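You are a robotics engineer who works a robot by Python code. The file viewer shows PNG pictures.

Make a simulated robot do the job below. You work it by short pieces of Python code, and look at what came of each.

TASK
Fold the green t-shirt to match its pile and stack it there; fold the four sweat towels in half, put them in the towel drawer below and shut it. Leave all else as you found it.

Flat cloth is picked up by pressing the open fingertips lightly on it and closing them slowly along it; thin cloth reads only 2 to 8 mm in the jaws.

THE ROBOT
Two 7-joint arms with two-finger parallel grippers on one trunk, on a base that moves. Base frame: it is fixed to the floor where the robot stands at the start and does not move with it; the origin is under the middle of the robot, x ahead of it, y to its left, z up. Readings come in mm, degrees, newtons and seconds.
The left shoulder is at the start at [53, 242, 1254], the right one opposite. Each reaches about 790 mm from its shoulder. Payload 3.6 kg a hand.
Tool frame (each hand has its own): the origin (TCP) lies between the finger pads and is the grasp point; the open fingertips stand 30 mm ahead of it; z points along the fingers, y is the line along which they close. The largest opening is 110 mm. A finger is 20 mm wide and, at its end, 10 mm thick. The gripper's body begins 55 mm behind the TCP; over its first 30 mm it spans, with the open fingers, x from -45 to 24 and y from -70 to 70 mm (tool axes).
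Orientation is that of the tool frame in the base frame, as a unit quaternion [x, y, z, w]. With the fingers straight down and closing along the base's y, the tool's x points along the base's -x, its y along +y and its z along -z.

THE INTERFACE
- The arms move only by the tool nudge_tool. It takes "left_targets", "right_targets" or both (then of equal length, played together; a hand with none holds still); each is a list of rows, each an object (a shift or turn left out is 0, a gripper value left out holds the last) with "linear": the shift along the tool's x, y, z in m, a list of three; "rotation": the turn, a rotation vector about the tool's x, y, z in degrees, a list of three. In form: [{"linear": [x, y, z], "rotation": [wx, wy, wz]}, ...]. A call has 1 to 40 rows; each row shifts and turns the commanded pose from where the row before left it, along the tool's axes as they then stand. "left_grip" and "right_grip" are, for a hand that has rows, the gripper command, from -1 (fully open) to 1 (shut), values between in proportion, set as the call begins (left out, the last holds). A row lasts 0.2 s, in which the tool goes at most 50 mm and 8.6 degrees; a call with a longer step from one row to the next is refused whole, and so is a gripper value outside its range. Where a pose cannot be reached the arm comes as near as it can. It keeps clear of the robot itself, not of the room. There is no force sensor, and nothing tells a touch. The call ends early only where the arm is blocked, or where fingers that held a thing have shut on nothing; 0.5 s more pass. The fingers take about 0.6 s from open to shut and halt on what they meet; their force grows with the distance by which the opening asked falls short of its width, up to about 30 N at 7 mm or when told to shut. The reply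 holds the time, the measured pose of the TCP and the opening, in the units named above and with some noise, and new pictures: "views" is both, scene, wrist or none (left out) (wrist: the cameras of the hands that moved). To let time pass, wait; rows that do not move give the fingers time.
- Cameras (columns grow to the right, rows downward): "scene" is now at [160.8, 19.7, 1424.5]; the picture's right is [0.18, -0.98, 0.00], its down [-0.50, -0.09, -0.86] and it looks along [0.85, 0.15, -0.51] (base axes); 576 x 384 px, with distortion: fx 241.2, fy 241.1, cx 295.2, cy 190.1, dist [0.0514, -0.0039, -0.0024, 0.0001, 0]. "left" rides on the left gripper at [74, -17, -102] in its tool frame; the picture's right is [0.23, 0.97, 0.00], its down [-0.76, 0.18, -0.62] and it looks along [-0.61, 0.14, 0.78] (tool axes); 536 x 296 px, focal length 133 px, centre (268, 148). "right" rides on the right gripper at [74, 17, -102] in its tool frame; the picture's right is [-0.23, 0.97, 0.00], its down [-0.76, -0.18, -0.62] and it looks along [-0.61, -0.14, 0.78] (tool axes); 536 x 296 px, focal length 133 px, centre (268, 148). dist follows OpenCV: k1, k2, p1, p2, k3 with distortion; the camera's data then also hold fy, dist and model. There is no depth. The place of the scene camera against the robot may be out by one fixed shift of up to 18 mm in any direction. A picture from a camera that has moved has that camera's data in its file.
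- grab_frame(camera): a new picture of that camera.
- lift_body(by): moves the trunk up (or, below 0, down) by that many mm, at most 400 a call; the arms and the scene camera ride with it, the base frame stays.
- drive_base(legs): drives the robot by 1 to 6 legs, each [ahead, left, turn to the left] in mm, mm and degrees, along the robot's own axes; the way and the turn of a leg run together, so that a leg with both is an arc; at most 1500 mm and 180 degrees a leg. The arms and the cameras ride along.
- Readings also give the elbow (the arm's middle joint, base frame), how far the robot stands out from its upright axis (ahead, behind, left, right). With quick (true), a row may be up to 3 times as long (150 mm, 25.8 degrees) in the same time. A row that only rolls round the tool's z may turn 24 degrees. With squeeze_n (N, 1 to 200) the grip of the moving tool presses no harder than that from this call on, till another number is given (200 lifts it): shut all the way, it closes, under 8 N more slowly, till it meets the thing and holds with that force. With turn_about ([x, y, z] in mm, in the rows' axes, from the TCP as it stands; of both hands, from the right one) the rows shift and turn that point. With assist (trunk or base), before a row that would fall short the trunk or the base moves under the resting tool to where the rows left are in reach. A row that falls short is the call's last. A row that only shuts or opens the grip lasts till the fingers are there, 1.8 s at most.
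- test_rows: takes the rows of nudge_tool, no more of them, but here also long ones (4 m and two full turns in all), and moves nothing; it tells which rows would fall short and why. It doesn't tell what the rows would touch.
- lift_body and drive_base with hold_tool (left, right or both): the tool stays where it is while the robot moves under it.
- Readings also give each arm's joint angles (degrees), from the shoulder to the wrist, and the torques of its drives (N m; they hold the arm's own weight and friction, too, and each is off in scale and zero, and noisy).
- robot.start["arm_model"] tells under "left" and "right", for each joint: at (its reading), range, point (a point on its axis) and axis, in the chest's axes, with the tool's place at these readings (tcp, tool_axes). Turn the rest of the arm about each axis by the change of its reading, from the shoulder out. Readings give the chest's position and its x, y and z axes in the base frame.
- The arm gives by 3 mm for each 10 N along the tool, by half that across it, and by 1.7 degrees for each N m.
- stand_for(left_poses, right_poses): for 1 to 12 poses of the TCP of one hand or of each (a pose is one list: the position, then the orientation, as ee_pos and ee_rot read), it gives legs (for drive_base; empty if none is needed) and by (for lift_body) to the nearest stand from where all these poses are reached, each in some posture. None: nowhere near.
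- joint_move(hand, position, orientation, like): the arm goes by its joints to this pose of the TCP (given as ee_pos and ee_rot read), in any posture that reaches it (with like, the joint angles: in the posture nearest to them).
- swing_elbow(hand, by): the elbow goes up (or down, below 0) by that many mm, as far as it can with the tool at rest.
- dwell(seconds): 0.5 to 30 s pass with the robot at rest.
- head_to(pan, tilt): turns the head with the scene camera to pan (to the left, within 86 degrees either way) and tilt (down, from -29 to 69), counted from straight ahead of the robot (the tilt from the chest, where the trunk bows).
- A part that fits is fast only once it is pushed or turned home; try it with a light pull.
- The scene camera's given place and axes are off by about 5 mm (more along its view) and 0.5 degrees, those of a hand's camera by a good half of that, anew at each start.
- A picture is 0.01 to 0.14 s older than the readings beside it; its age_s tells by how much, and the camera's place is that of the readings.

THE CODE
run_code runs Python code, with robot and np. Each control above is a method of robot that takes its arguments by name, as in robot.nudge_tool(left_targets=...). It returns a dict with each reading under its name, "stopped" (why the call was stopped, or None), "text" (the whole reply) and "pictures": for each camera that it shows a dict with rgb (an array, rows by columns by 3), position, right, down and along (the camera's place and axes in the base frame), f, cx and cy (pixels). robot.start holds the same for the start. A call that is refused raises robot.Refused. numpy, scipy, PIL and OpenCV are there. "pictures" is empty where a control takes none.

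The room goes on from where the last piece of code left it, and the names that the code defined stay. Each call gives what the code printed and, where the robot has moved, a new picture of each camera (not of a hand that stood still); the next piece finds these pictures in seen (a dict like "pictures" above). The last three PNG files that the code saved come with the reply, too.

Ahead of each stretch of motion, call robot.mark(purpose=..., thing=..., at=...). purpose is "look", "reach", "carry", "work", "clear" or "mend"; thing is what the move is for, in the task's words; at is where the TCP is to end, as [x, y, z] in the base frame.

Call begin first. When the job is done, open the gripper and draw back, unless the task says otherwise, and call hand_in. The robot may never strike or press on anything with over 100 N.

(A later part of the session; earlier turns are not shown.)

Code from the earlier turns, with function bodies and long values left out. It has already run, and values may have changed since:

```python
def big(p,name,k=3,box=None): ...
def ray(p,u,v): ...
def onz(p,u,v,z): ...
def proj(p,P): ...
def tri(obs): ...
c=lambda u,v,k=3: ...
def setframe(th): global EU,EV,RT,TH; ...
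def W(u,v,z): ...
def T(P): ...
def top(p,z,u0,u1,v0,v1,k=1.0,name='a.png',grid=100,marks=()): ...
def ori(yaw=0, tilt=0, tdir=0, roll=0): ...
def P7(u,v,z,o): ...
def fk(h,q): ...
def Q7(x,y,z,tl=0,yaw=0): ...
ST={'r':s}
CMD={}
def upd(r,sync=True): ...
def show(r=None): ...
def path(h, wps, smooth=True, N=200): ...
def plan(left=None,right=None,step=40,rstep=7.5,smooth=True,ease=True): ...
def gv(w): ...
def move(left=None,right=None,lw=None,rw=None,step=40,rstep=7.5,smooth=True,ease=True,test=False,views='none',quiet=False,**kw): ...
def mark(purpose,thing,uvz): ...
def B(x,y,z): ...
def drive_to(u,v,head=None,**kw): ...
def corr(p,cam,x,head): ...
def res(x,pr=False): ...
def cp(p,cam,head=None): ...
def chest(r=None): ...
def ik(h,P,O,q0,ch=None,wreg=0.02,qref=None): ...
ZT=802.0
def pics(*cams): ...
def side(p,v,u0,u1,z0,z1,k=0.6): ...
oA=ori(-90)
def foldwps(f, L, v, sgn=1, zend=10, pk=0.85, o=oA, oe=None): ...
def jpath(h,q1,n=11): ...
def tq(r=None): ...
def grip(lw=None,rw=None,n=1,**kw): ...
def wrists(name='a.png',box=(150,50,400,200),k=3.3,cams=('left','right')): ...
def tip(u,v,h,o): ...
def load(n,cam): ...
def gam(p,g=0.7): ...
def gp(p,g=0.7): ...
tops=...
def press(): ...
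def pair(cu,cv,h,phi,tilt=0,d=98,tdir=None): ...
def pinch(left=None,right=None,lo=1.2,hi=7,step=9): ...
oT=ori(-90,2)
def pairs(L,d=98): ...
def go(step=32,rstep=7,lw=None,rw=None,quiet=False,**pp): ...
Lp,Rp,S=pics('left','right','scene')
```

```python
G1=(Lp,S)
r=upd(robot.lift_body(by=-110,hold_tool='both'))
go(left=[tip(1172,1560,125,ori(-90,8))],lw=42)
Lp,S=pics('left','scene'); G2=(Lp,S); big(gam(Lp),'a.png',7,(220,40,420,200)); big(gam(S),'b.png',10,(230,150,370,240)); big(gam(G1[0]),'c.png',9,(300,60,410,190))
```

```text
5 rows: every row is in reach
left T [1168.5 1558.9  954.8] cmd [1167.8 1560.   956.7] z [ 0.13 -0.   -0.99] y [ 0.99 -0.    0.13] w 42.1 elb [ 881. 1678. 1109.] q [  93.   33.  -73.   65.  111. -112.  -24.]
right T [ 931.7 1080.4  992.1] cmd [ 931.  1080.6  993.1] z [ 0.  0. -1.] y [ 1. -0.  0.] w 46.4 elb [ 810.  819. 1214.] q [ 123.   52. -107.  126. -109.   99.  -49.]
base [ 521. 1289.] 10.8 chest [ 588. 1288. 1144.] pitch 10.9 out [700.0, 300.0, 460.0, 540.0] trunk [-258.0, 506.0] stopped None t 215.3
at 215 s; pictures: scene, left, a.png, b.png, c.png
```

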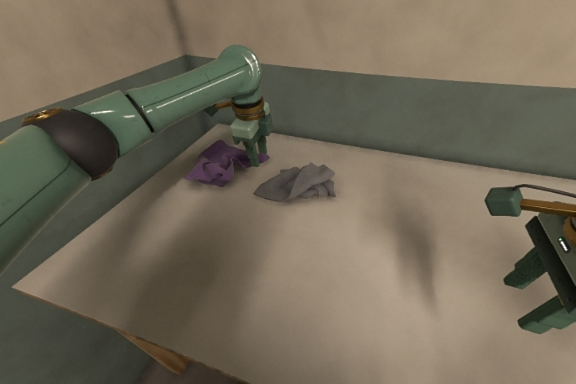

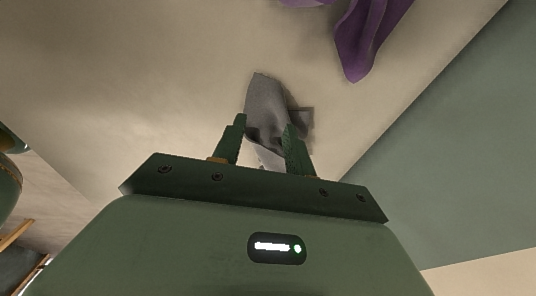

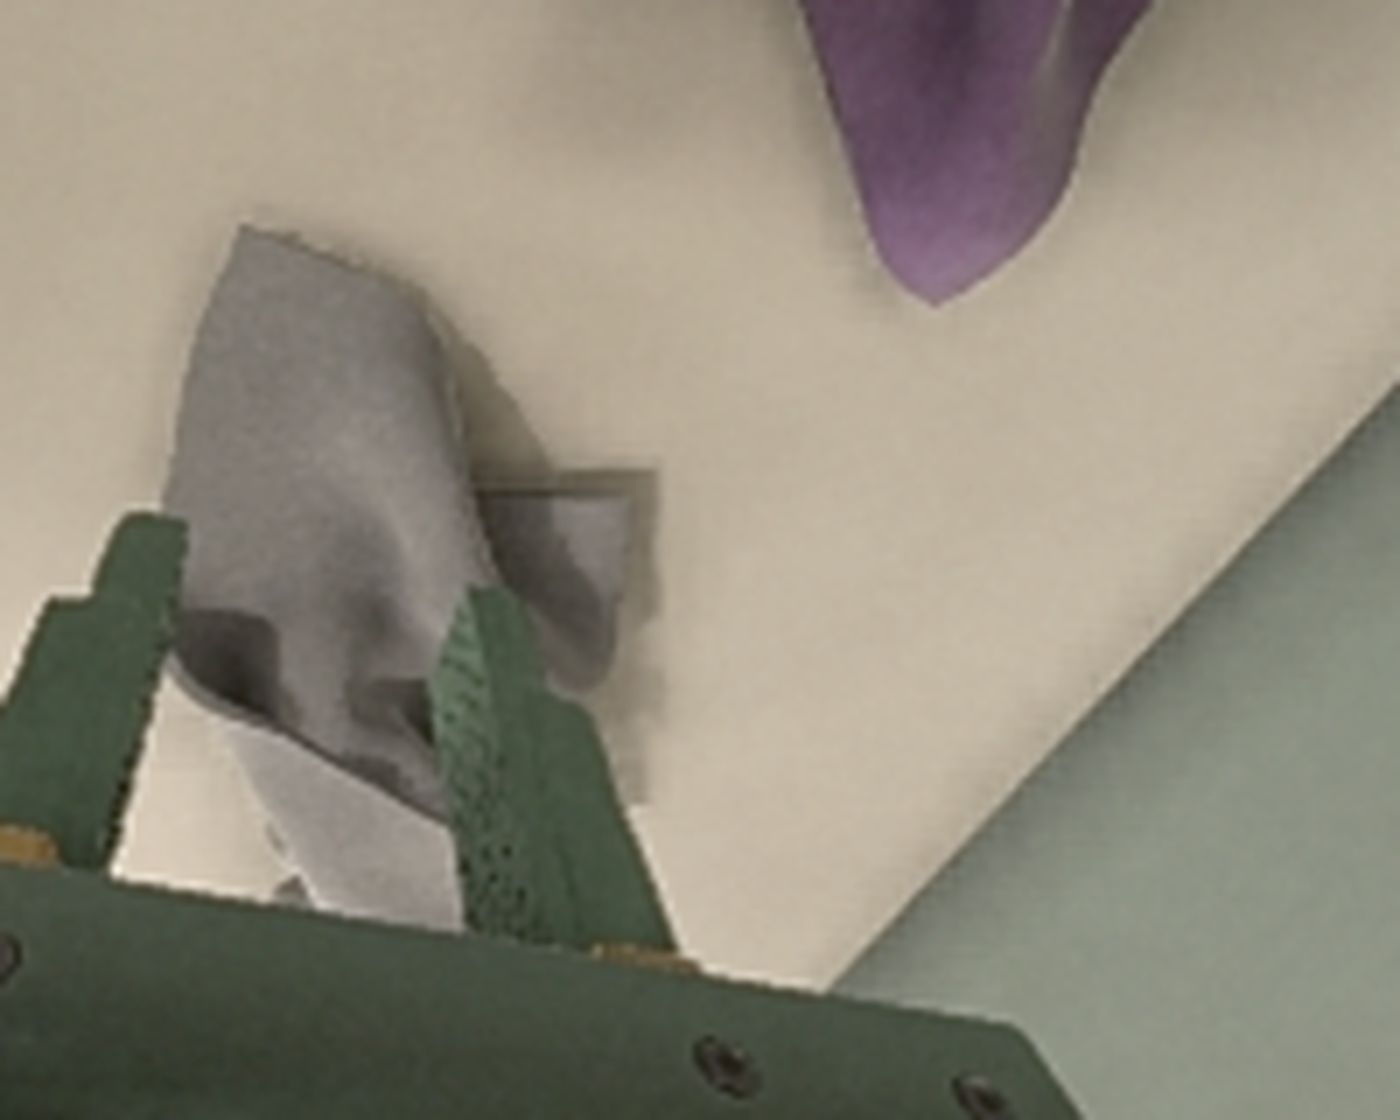

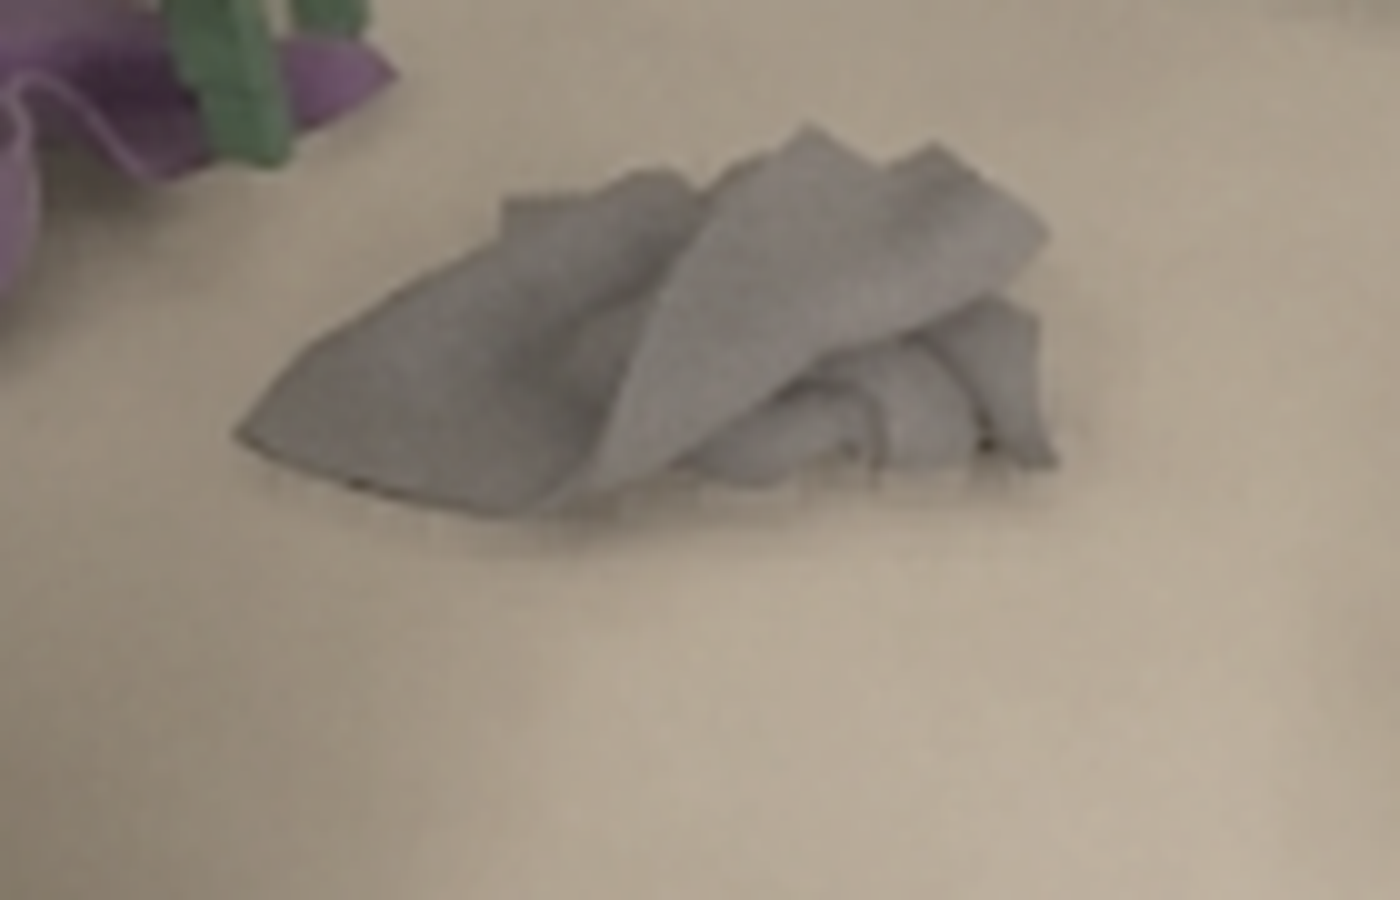

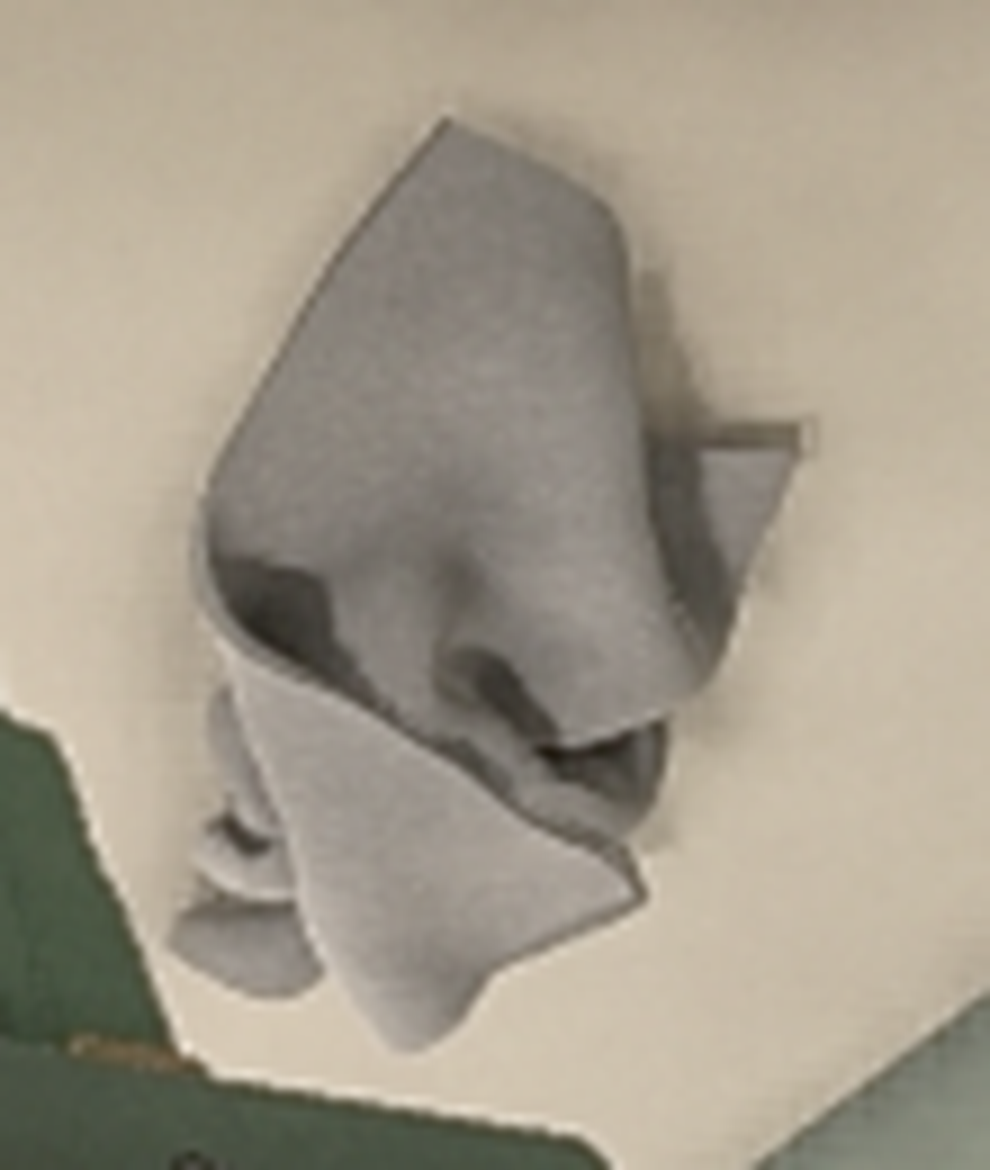

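```python
def cc(u,v,k,x0,y0): a,b=c(u,v,k); return a+x0,b+y0
A,e=tri([(G2[0],*cc(243,226,7,220,40)),(G1[0],*cc(445,119,9,300,60)),(G2[1],*cc(232,433,10,230,150))]); print('A',T(A),e)
Bc,e=tri([(G1[0],*cc(647,897,9,300,60)),(G2[1],*cc(812,124,10,230,150))]); print('B',T(Bc),e)
print('A left cam',T(onz(G2[0],*cc(243,226,7,220,40),ZT+4)),'edge',T(onz(G2[0],*cc(195,345,7,220,40),ZT+4)),T(onz(G2[0],*cc(400,278,7,220,40),ZT+4)))
go(left=[tip(1171,1564,25,oT)])
Lp=pics('left'); tops([Lp],ZT+4,1100,1260,1480,1640,4,'b.png',20,marks=[(1150,1564),(1192,1564)])
```

```text
A [1158.84858621 1585.93765249  811.46122579] [array([-1.7, -0.3]), array([ 1. , -2.9]), array([ 1.8, -0.7])]
B [1263.99704316 1447.80466892  883.5196606 ] [array([-1.5, -1.1]), array([ 0.3, -1.2])]
A left cam [1162.12833345 1585.17409739  806.        ] edge [1154.75744513 1556.37160594  806.        ] [1202.15738275 1581.97962908  806.        ]
3 rows: every row is in reach
left T [1170.  1562.3  855. ] cmd [1170. 1564.  857.] z [ 0.03 -0.01 -1.  ] y [ 1.   -0.    0.03] w 42.1 elb [ 887. 1647. 1065.] q [  84.   27.  -73.   51.  105. -104.  -35.]
right T [ 931.7 1080.5  992.2] cmd [ 931.  1080.6  993.1] z [ 0.  0. -1.] y [ 1. -0.  0.] w 46.4 elb [ 810.  819. 1214.] q [ 123.   52. -107.  126. -109.   99.  -49.]
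base [ 521. 1289.] 10.8 chest [ 588. 1288. 1144.] pitch 10.9 out [710.0, 300.0, 430.0, 540.0] trunk [-258.0, 506.0] stopped None t 216.6
at 217 s; pictures: scene, left, b.png
```

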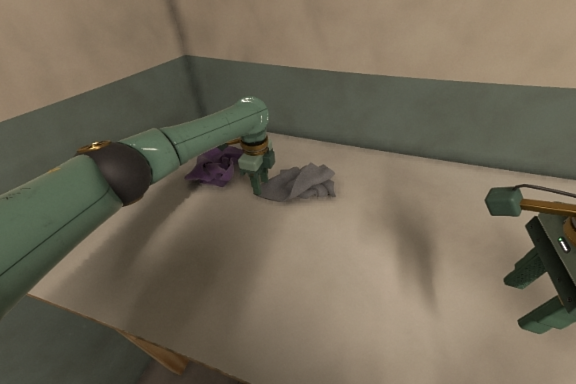

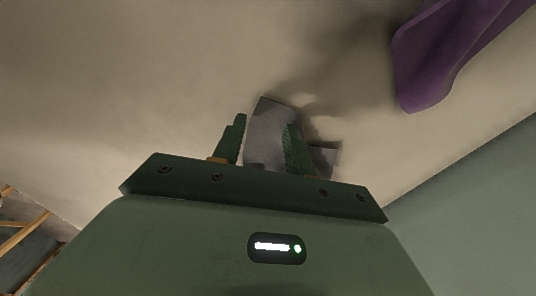

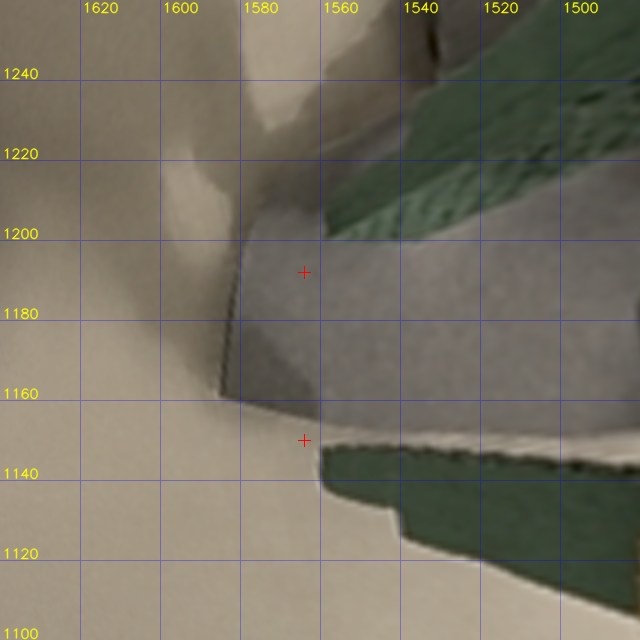

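```python
pinch([tip(1169,1566,-1,oT)],None); wrists(cams=('left',));
if ST['r']['left_width']>2:
    mark('work','grey sweat towel (lift it by a corner to open it)',(1000,1450,1290))
    go(left=[tip(1160,1560,60,oT),tip(1100,1510,230,ori(-90,15,-30))],step=34,quiet=True)
    r=upd(robot.lift_body(by=110,hold_tool='right'))
    go(left=[tip(1010,1430,465,ori(-90,35,-60))],step=34)
    r=upd(robot.head_to(pan=8,tilt=38))
    Lp,Rp,S=pics('left','right','scene'); big(gam(S),'b.png',3); big(gam(Lp),'c.png',3)
```

```text
press {'left': np.float64(1.0)}
press {'left': np.float64(3.5)}
left T [1169.7 1564.1  832.2] cmd [1168. 1566.  828.] z [ 0.04 -0.01 -1.  ] y [1.   0.   0.04] w 4.6 elb [ 885. 1644. 1053.] q [  82.   26.  -72.   50.  102. -100.  -38.]
right T [ 931.1 1079.9  992.2] cmd [ 931.  1080.6  993.1] z [ 0.  0. -1.] y [ 1. -0.  0.] w 46.4 elb [ 810.  819. 1214.] q [ 123.   52. -107.  126. -109.   99.  -49.]
base [ 521. 1289.] 10.8 chest [ 587. 1288. 1144.] pitch 10.9 out [710.0, 300.0, 430.0, 540.0] trunk [-258.0, 506.0] stopped None t 221.5
7 rows: every row is in reach
5 rows: every row is in reach
left T [1000.9 1445.6 1292.8] cmd [1001.4 1444.9 1291.6] z [ 0.29 -0.5  -0.82] y [0.95 0.08 0.29] w 4.3 elb [ 800. 1740. 1299.] q [ 104.   47.  -64.  102.  136. -102.    2.]
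right T [ 931.4 1080.7  991.5] cmd [ 931.9 1080.9  991.1] z [ 0.  0. -1.] y [ 1. -0.  0.] w 46.4 elb [ 806.  836. 1275.] q [ 104.   47. -114.  117. -117.   85.  -46.]
base [ 521. 1289.] 10.8 chest [ 554. 1288. 1252.] pitch 5.5 out [520.0, 300.0, 530.0, 520.0] trunk [-368.0, 396.0] stopped None t 227.3
at 228 s; pictures: scene, left, a.png, b.png, c.png
```

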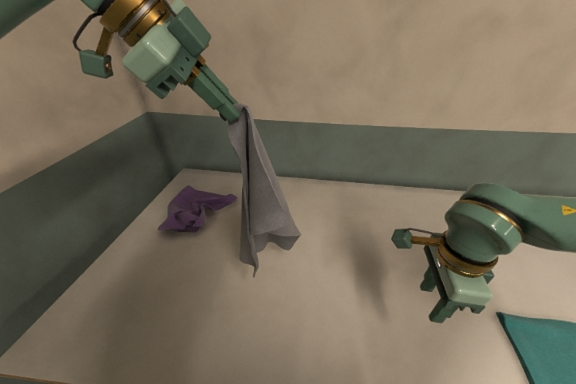

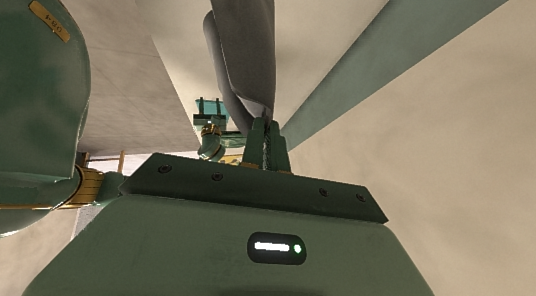

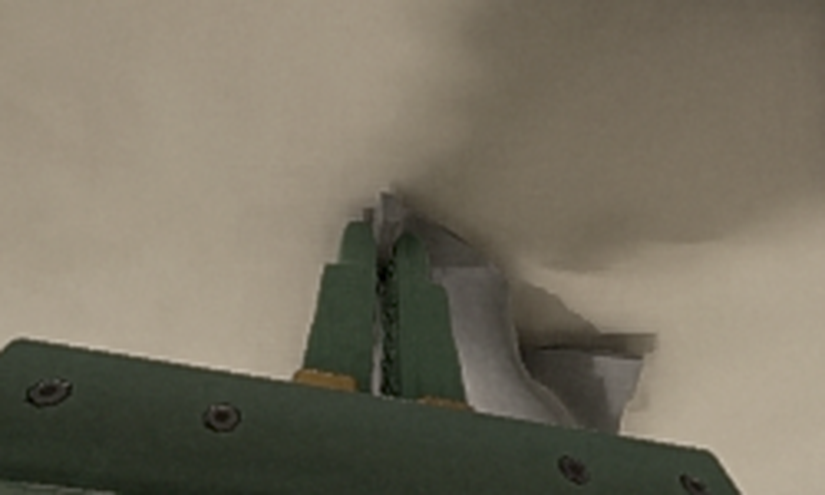

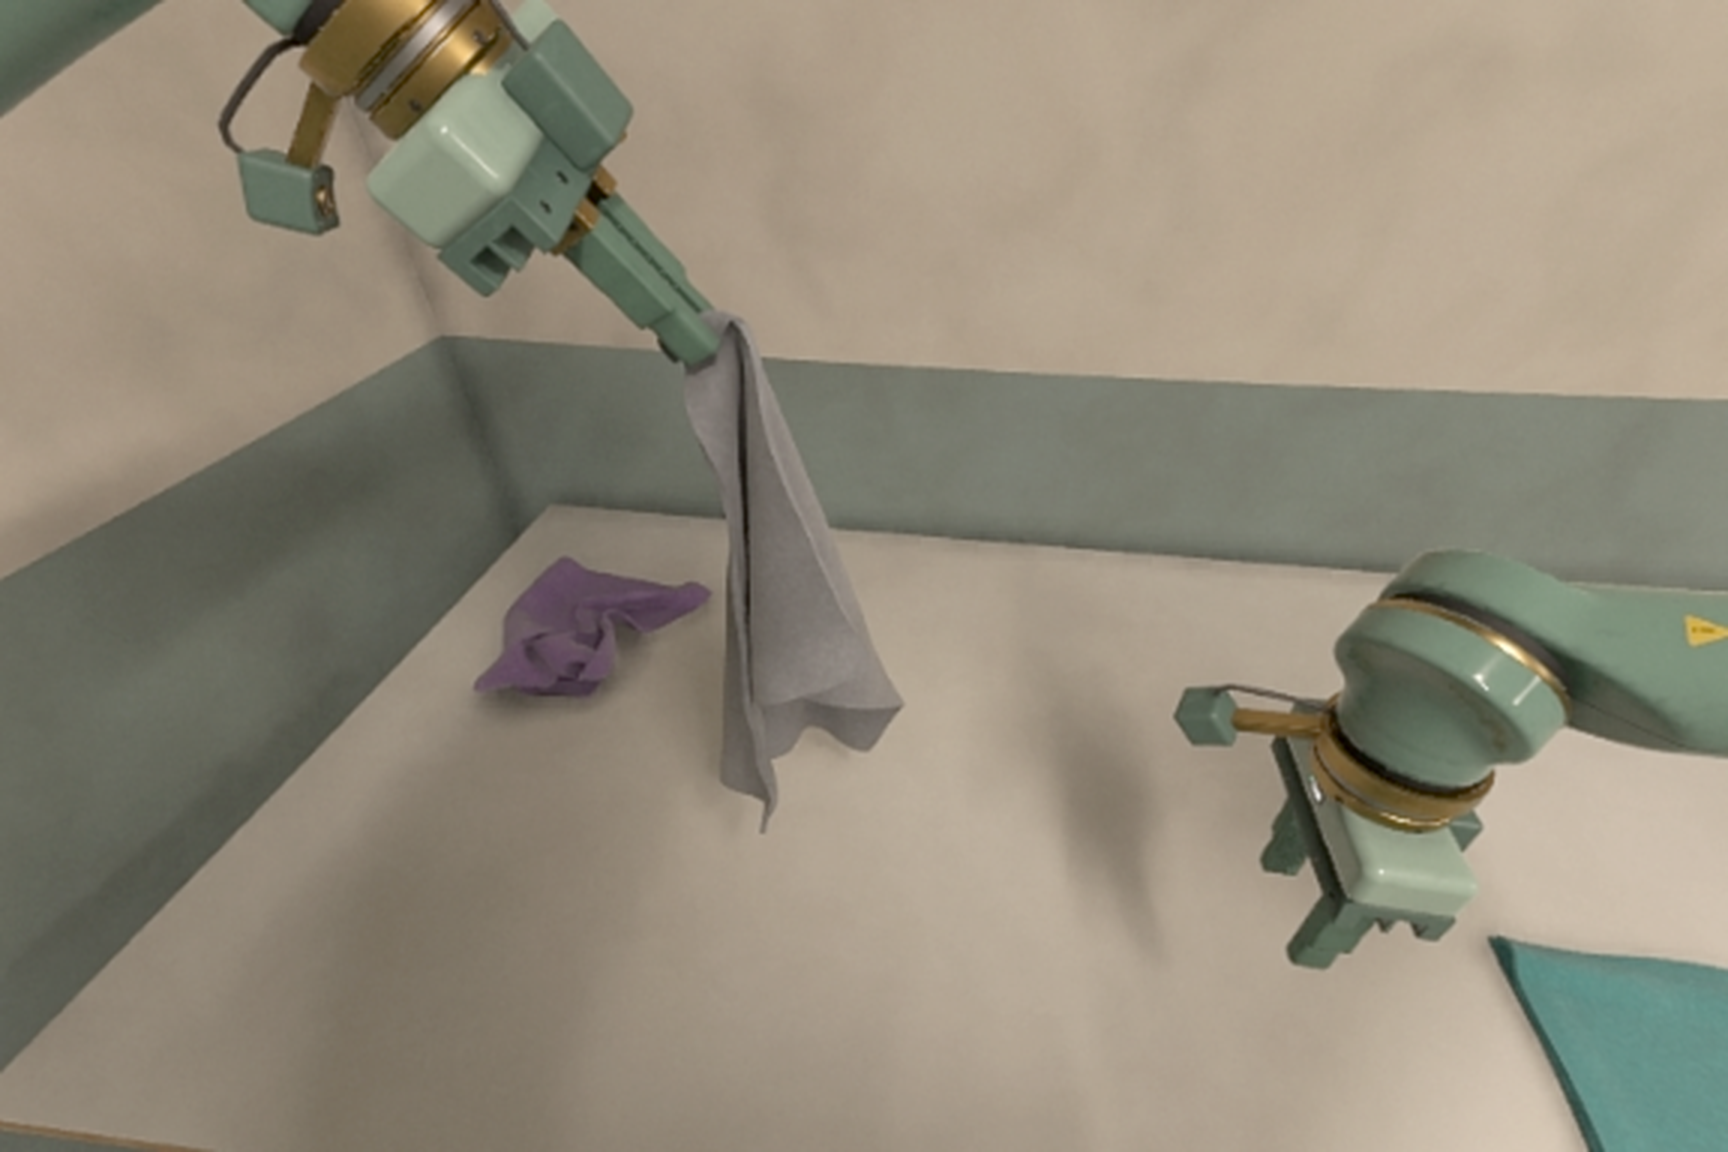

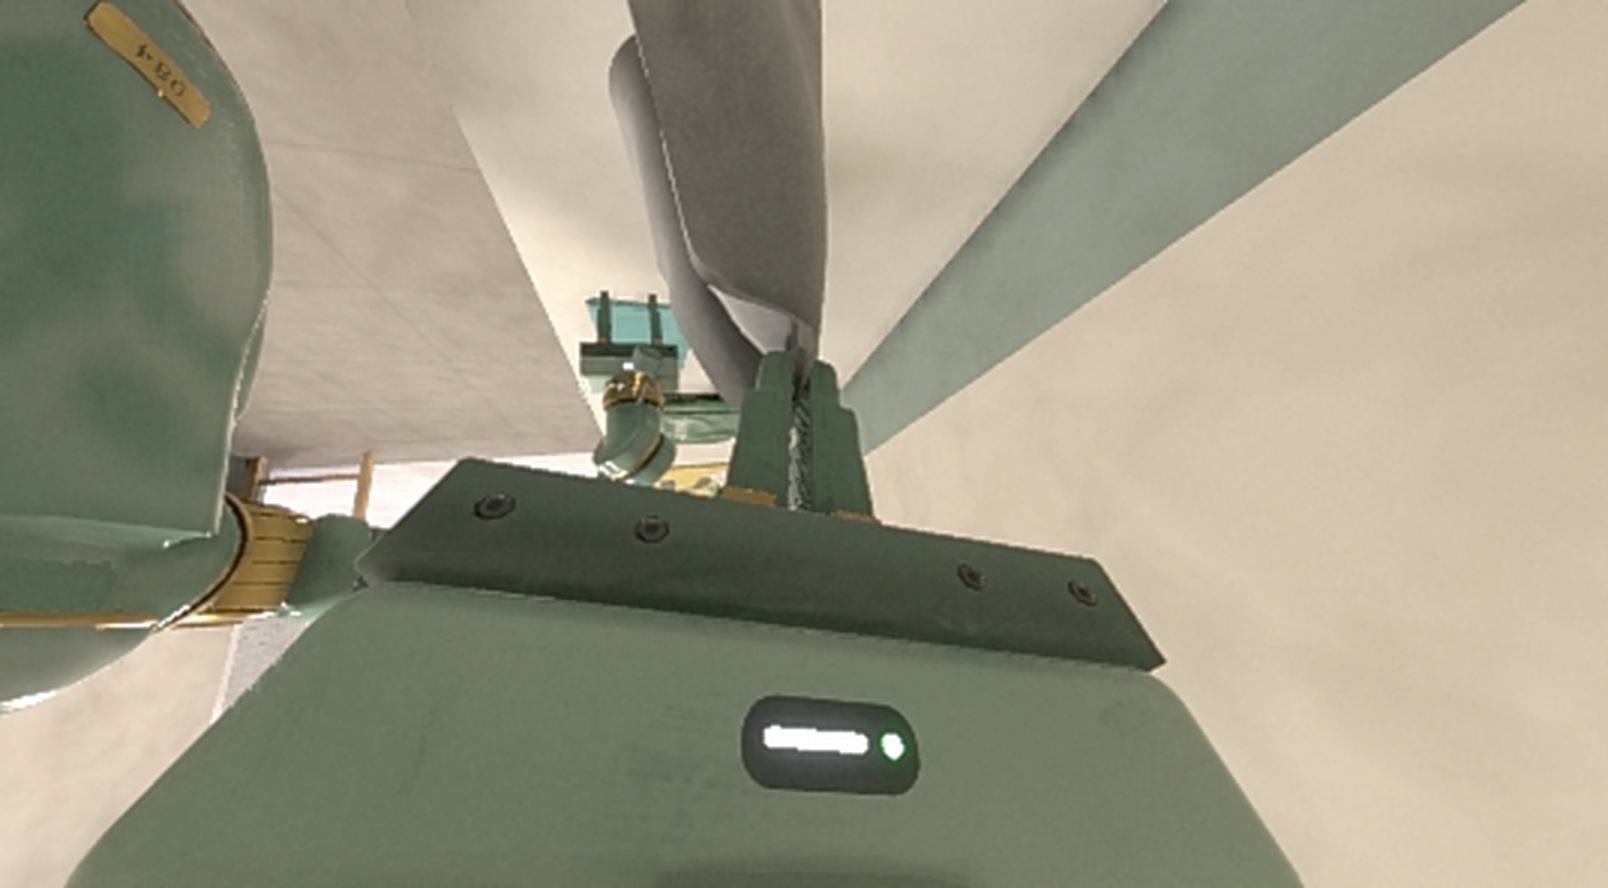

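```python
def onsph(p,u,v,C,r_):
    o,d=ray(p,u,v); b=(o-C)@d; D=b*b-((o-C)@(o-C)-r_*r_); 
    if D<0: return [o-b*d]
    return [o+d*(-b+s_*np.sqrt(D)) for s_ in(-1,1)]
def tippos(h): return CMD[h][0]+30*CMD[h][1].apply([0,0,1])
for rr_ in (225,240,255): print(rr_,[np.round(T(x)) for x in onsph(S,*c(903,705),tippos('left'),rr_)])
big(gam(S),'a.png',8,(200,90,330,290))
H1=(Lp,S)
```

```text
225 [array([ 823., 1310., 1231.]), array([ 958., 1325., 1076.])]
240 [array([ 803., 1308., 1253.]), array([ 978., 1328., 1054.])]
255 [array([ 787., 1306., 1273.]), array([ 994., 1329., 1035.])]
at 228 s; pictures: a.png
```

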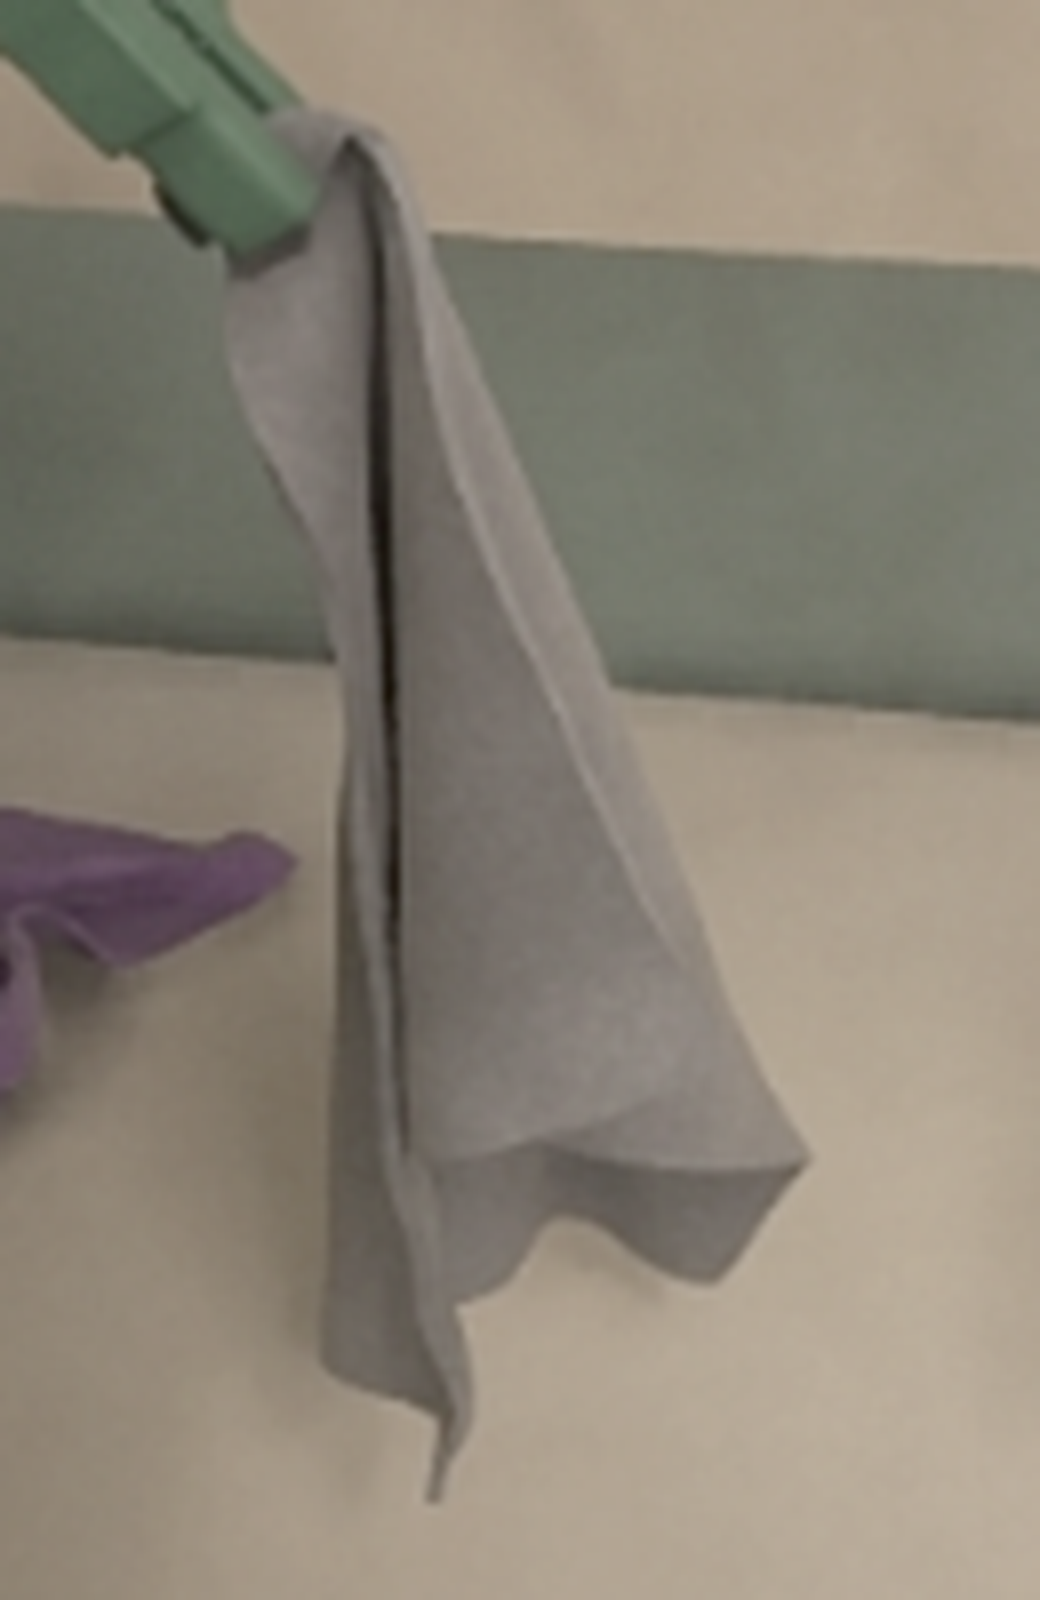

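```python
mark('reach','grey sweat towel, second corner',(980,1320,1065))
oH=ori(-90,66,90)
go(right=[tip(980,1225,290,oH)],rw=70)
Rp,S=pics('right','scene'); H2=(Rp,S); big(gam(S),'a.png',7,(200,90,400,290)); big(gam(Rp),'b.png',3)
```

```text
9 rows: every row is in reach
left T [1000.9 1445.  1293.6] cmd [1000.9 1445.5 1292.9] z [ 0.29 -0.5  -0.82] y [0.95 0.08 0.29] w 4.3 elb [ 800. 1741. 1299.] q [ 104.   47.  -64.  102.  136. -102.    2.]
right T [ 980.2 1197.7 1104.8] cmd [ 980.  1197.6 1104.2] z [-0.    0.91 -0.41] y [1.   0.   0.01] w 70.5 elb [ 779.  817. 1191.] q [ 77.  53. -79. 105. -60.  51. -77.]
base [ 521. 1289.] 10.8 chest [ 554. 1288. 1254.] pitch 5.4 out [520.0, 300.0, 530.0, 540.0] trunk [-368.0, 396.0] stopped None t 231.0
at 231 s; pictures: scene, right, a.png, b.png
```

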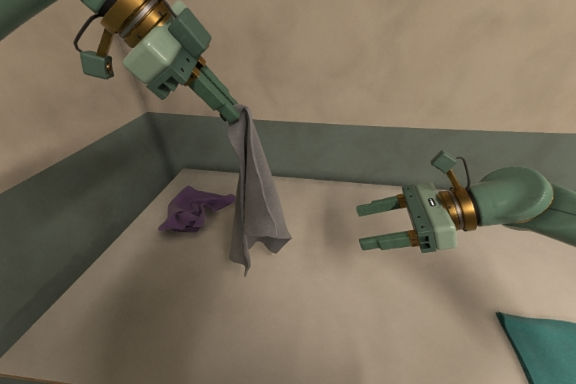

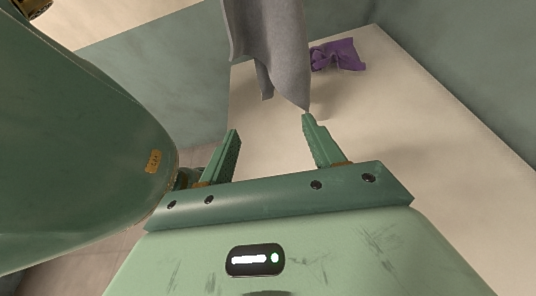

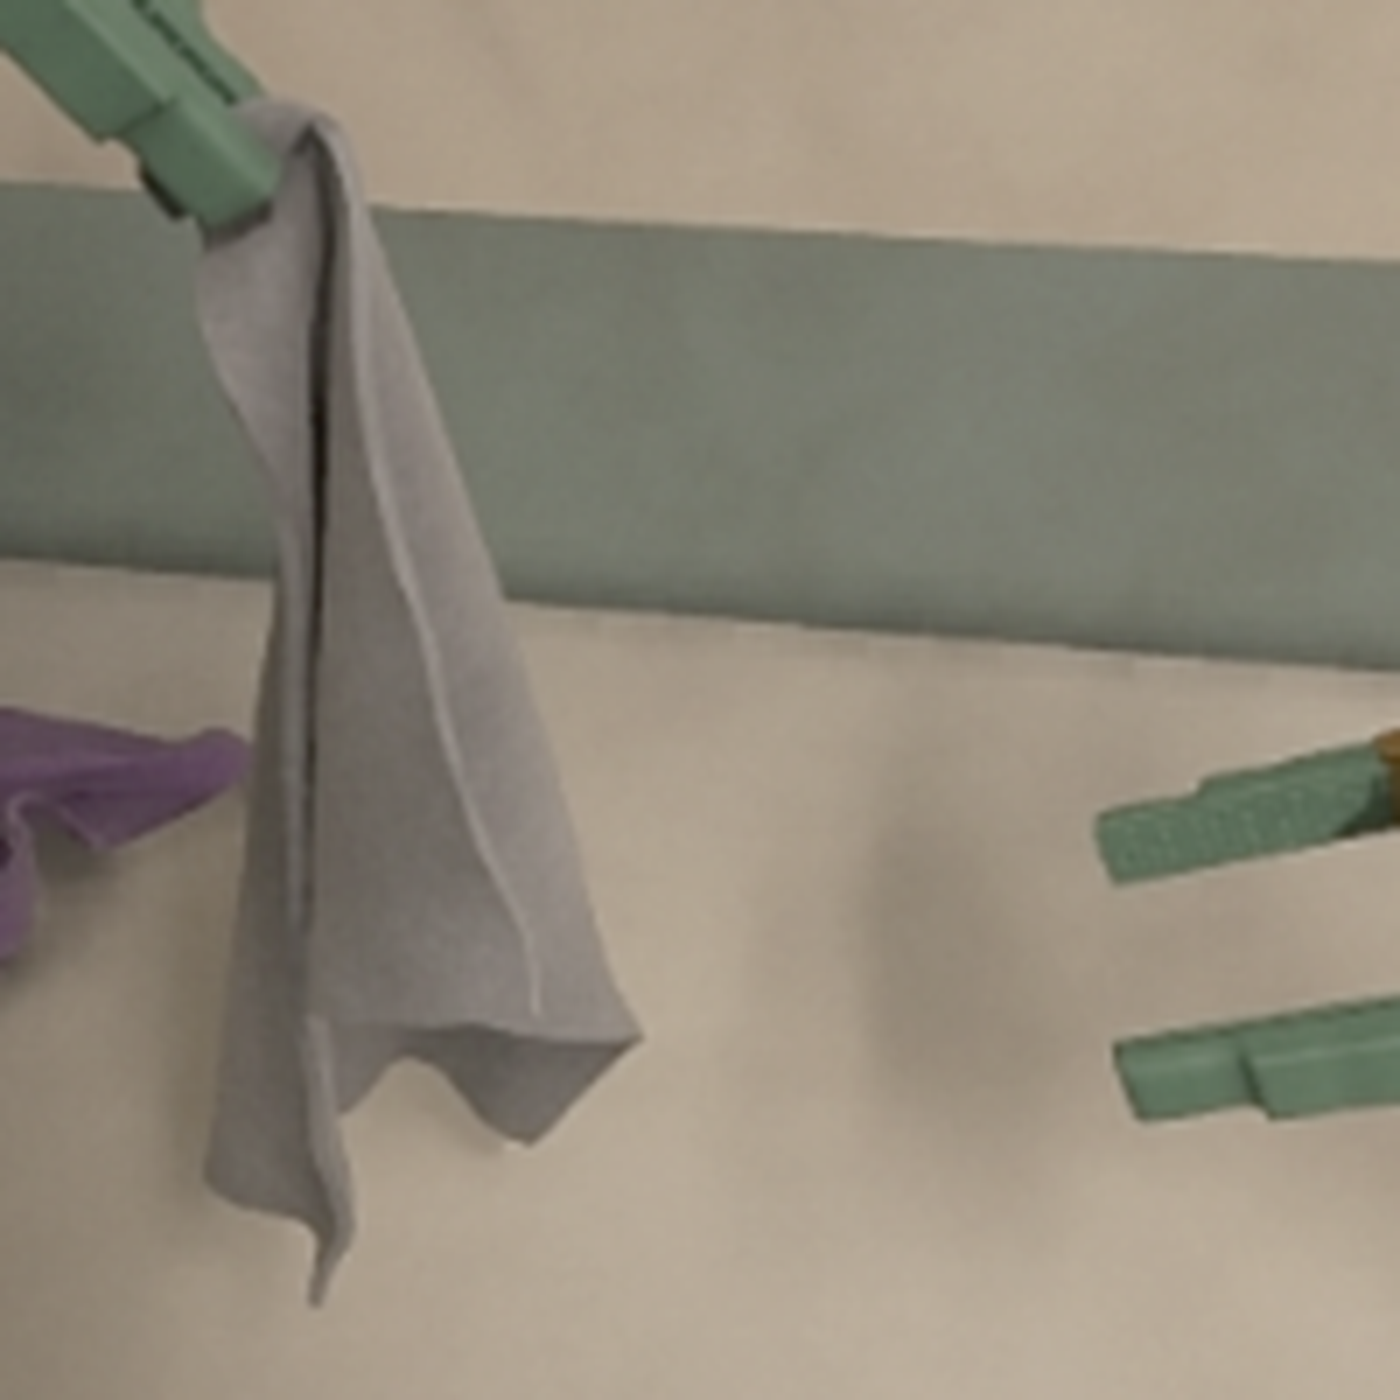

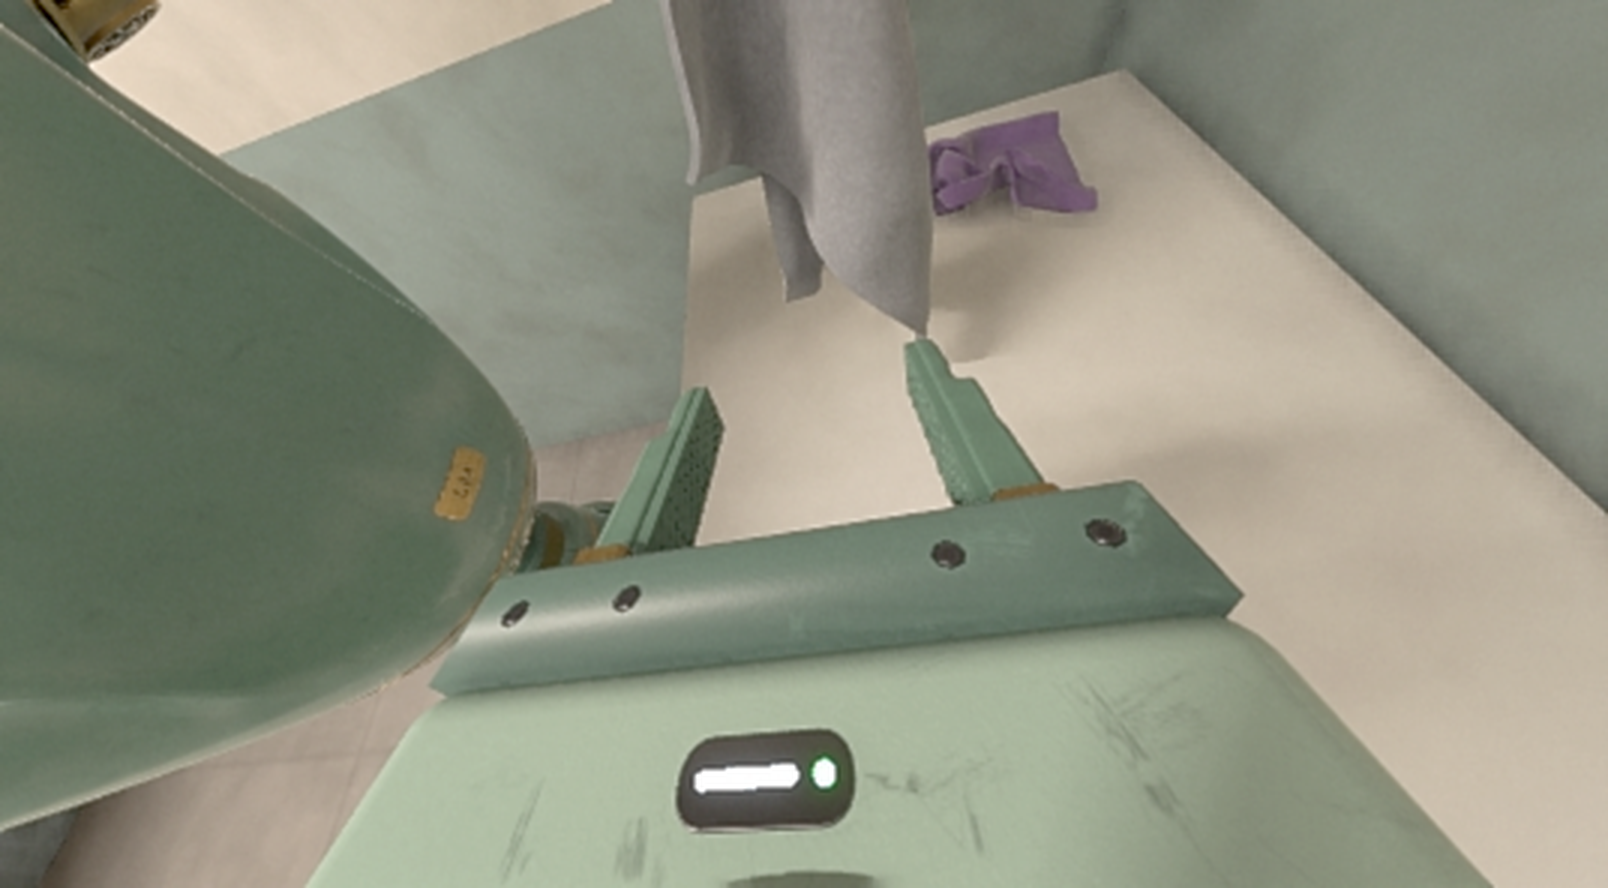

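```python
for nm,a,b in(('B',(540,1015),(693,183)),('bend',(642,1040),(812,240)),('C',(530,1145),(924,337)),('D',(315,1305),(786,300))):
    Xp,e=tri([(S,*cc(*a,7,200,90)),(Rp,*c(*b))]); print(nm,np.round(T(Xp)),round(np.linalg.norm(Xp-tippos('left'))),e)
r=upd(robot.dwell(seconds=1.5),False)
Rp,S=pics('right','scene'); H3=(Rp,S); big(gam(S),'a.png',7,(200,90,400,290)); big(gam(Rp),'b.png',8,(180,0,360,160))
```

```text
B [ 931. 1363. 1104.] 195 [array([-0.2, -0.5]), array([-0.2,  0.7])]
bend [ 979. 1350. 1055.] 230 [array([-1.9, -5.2]), array([-2.7,  5.9])]
C [1067. 1409.  880.] 393 [array([-1.3, -3.2]), array([-1.7,  2.7])]
D [ 945. 1444.  943.] 332 [array([-0.3, -0.6]), array([-0.2,  0.5])]
at 235 s; pictures: scene, a.png, b.png
```

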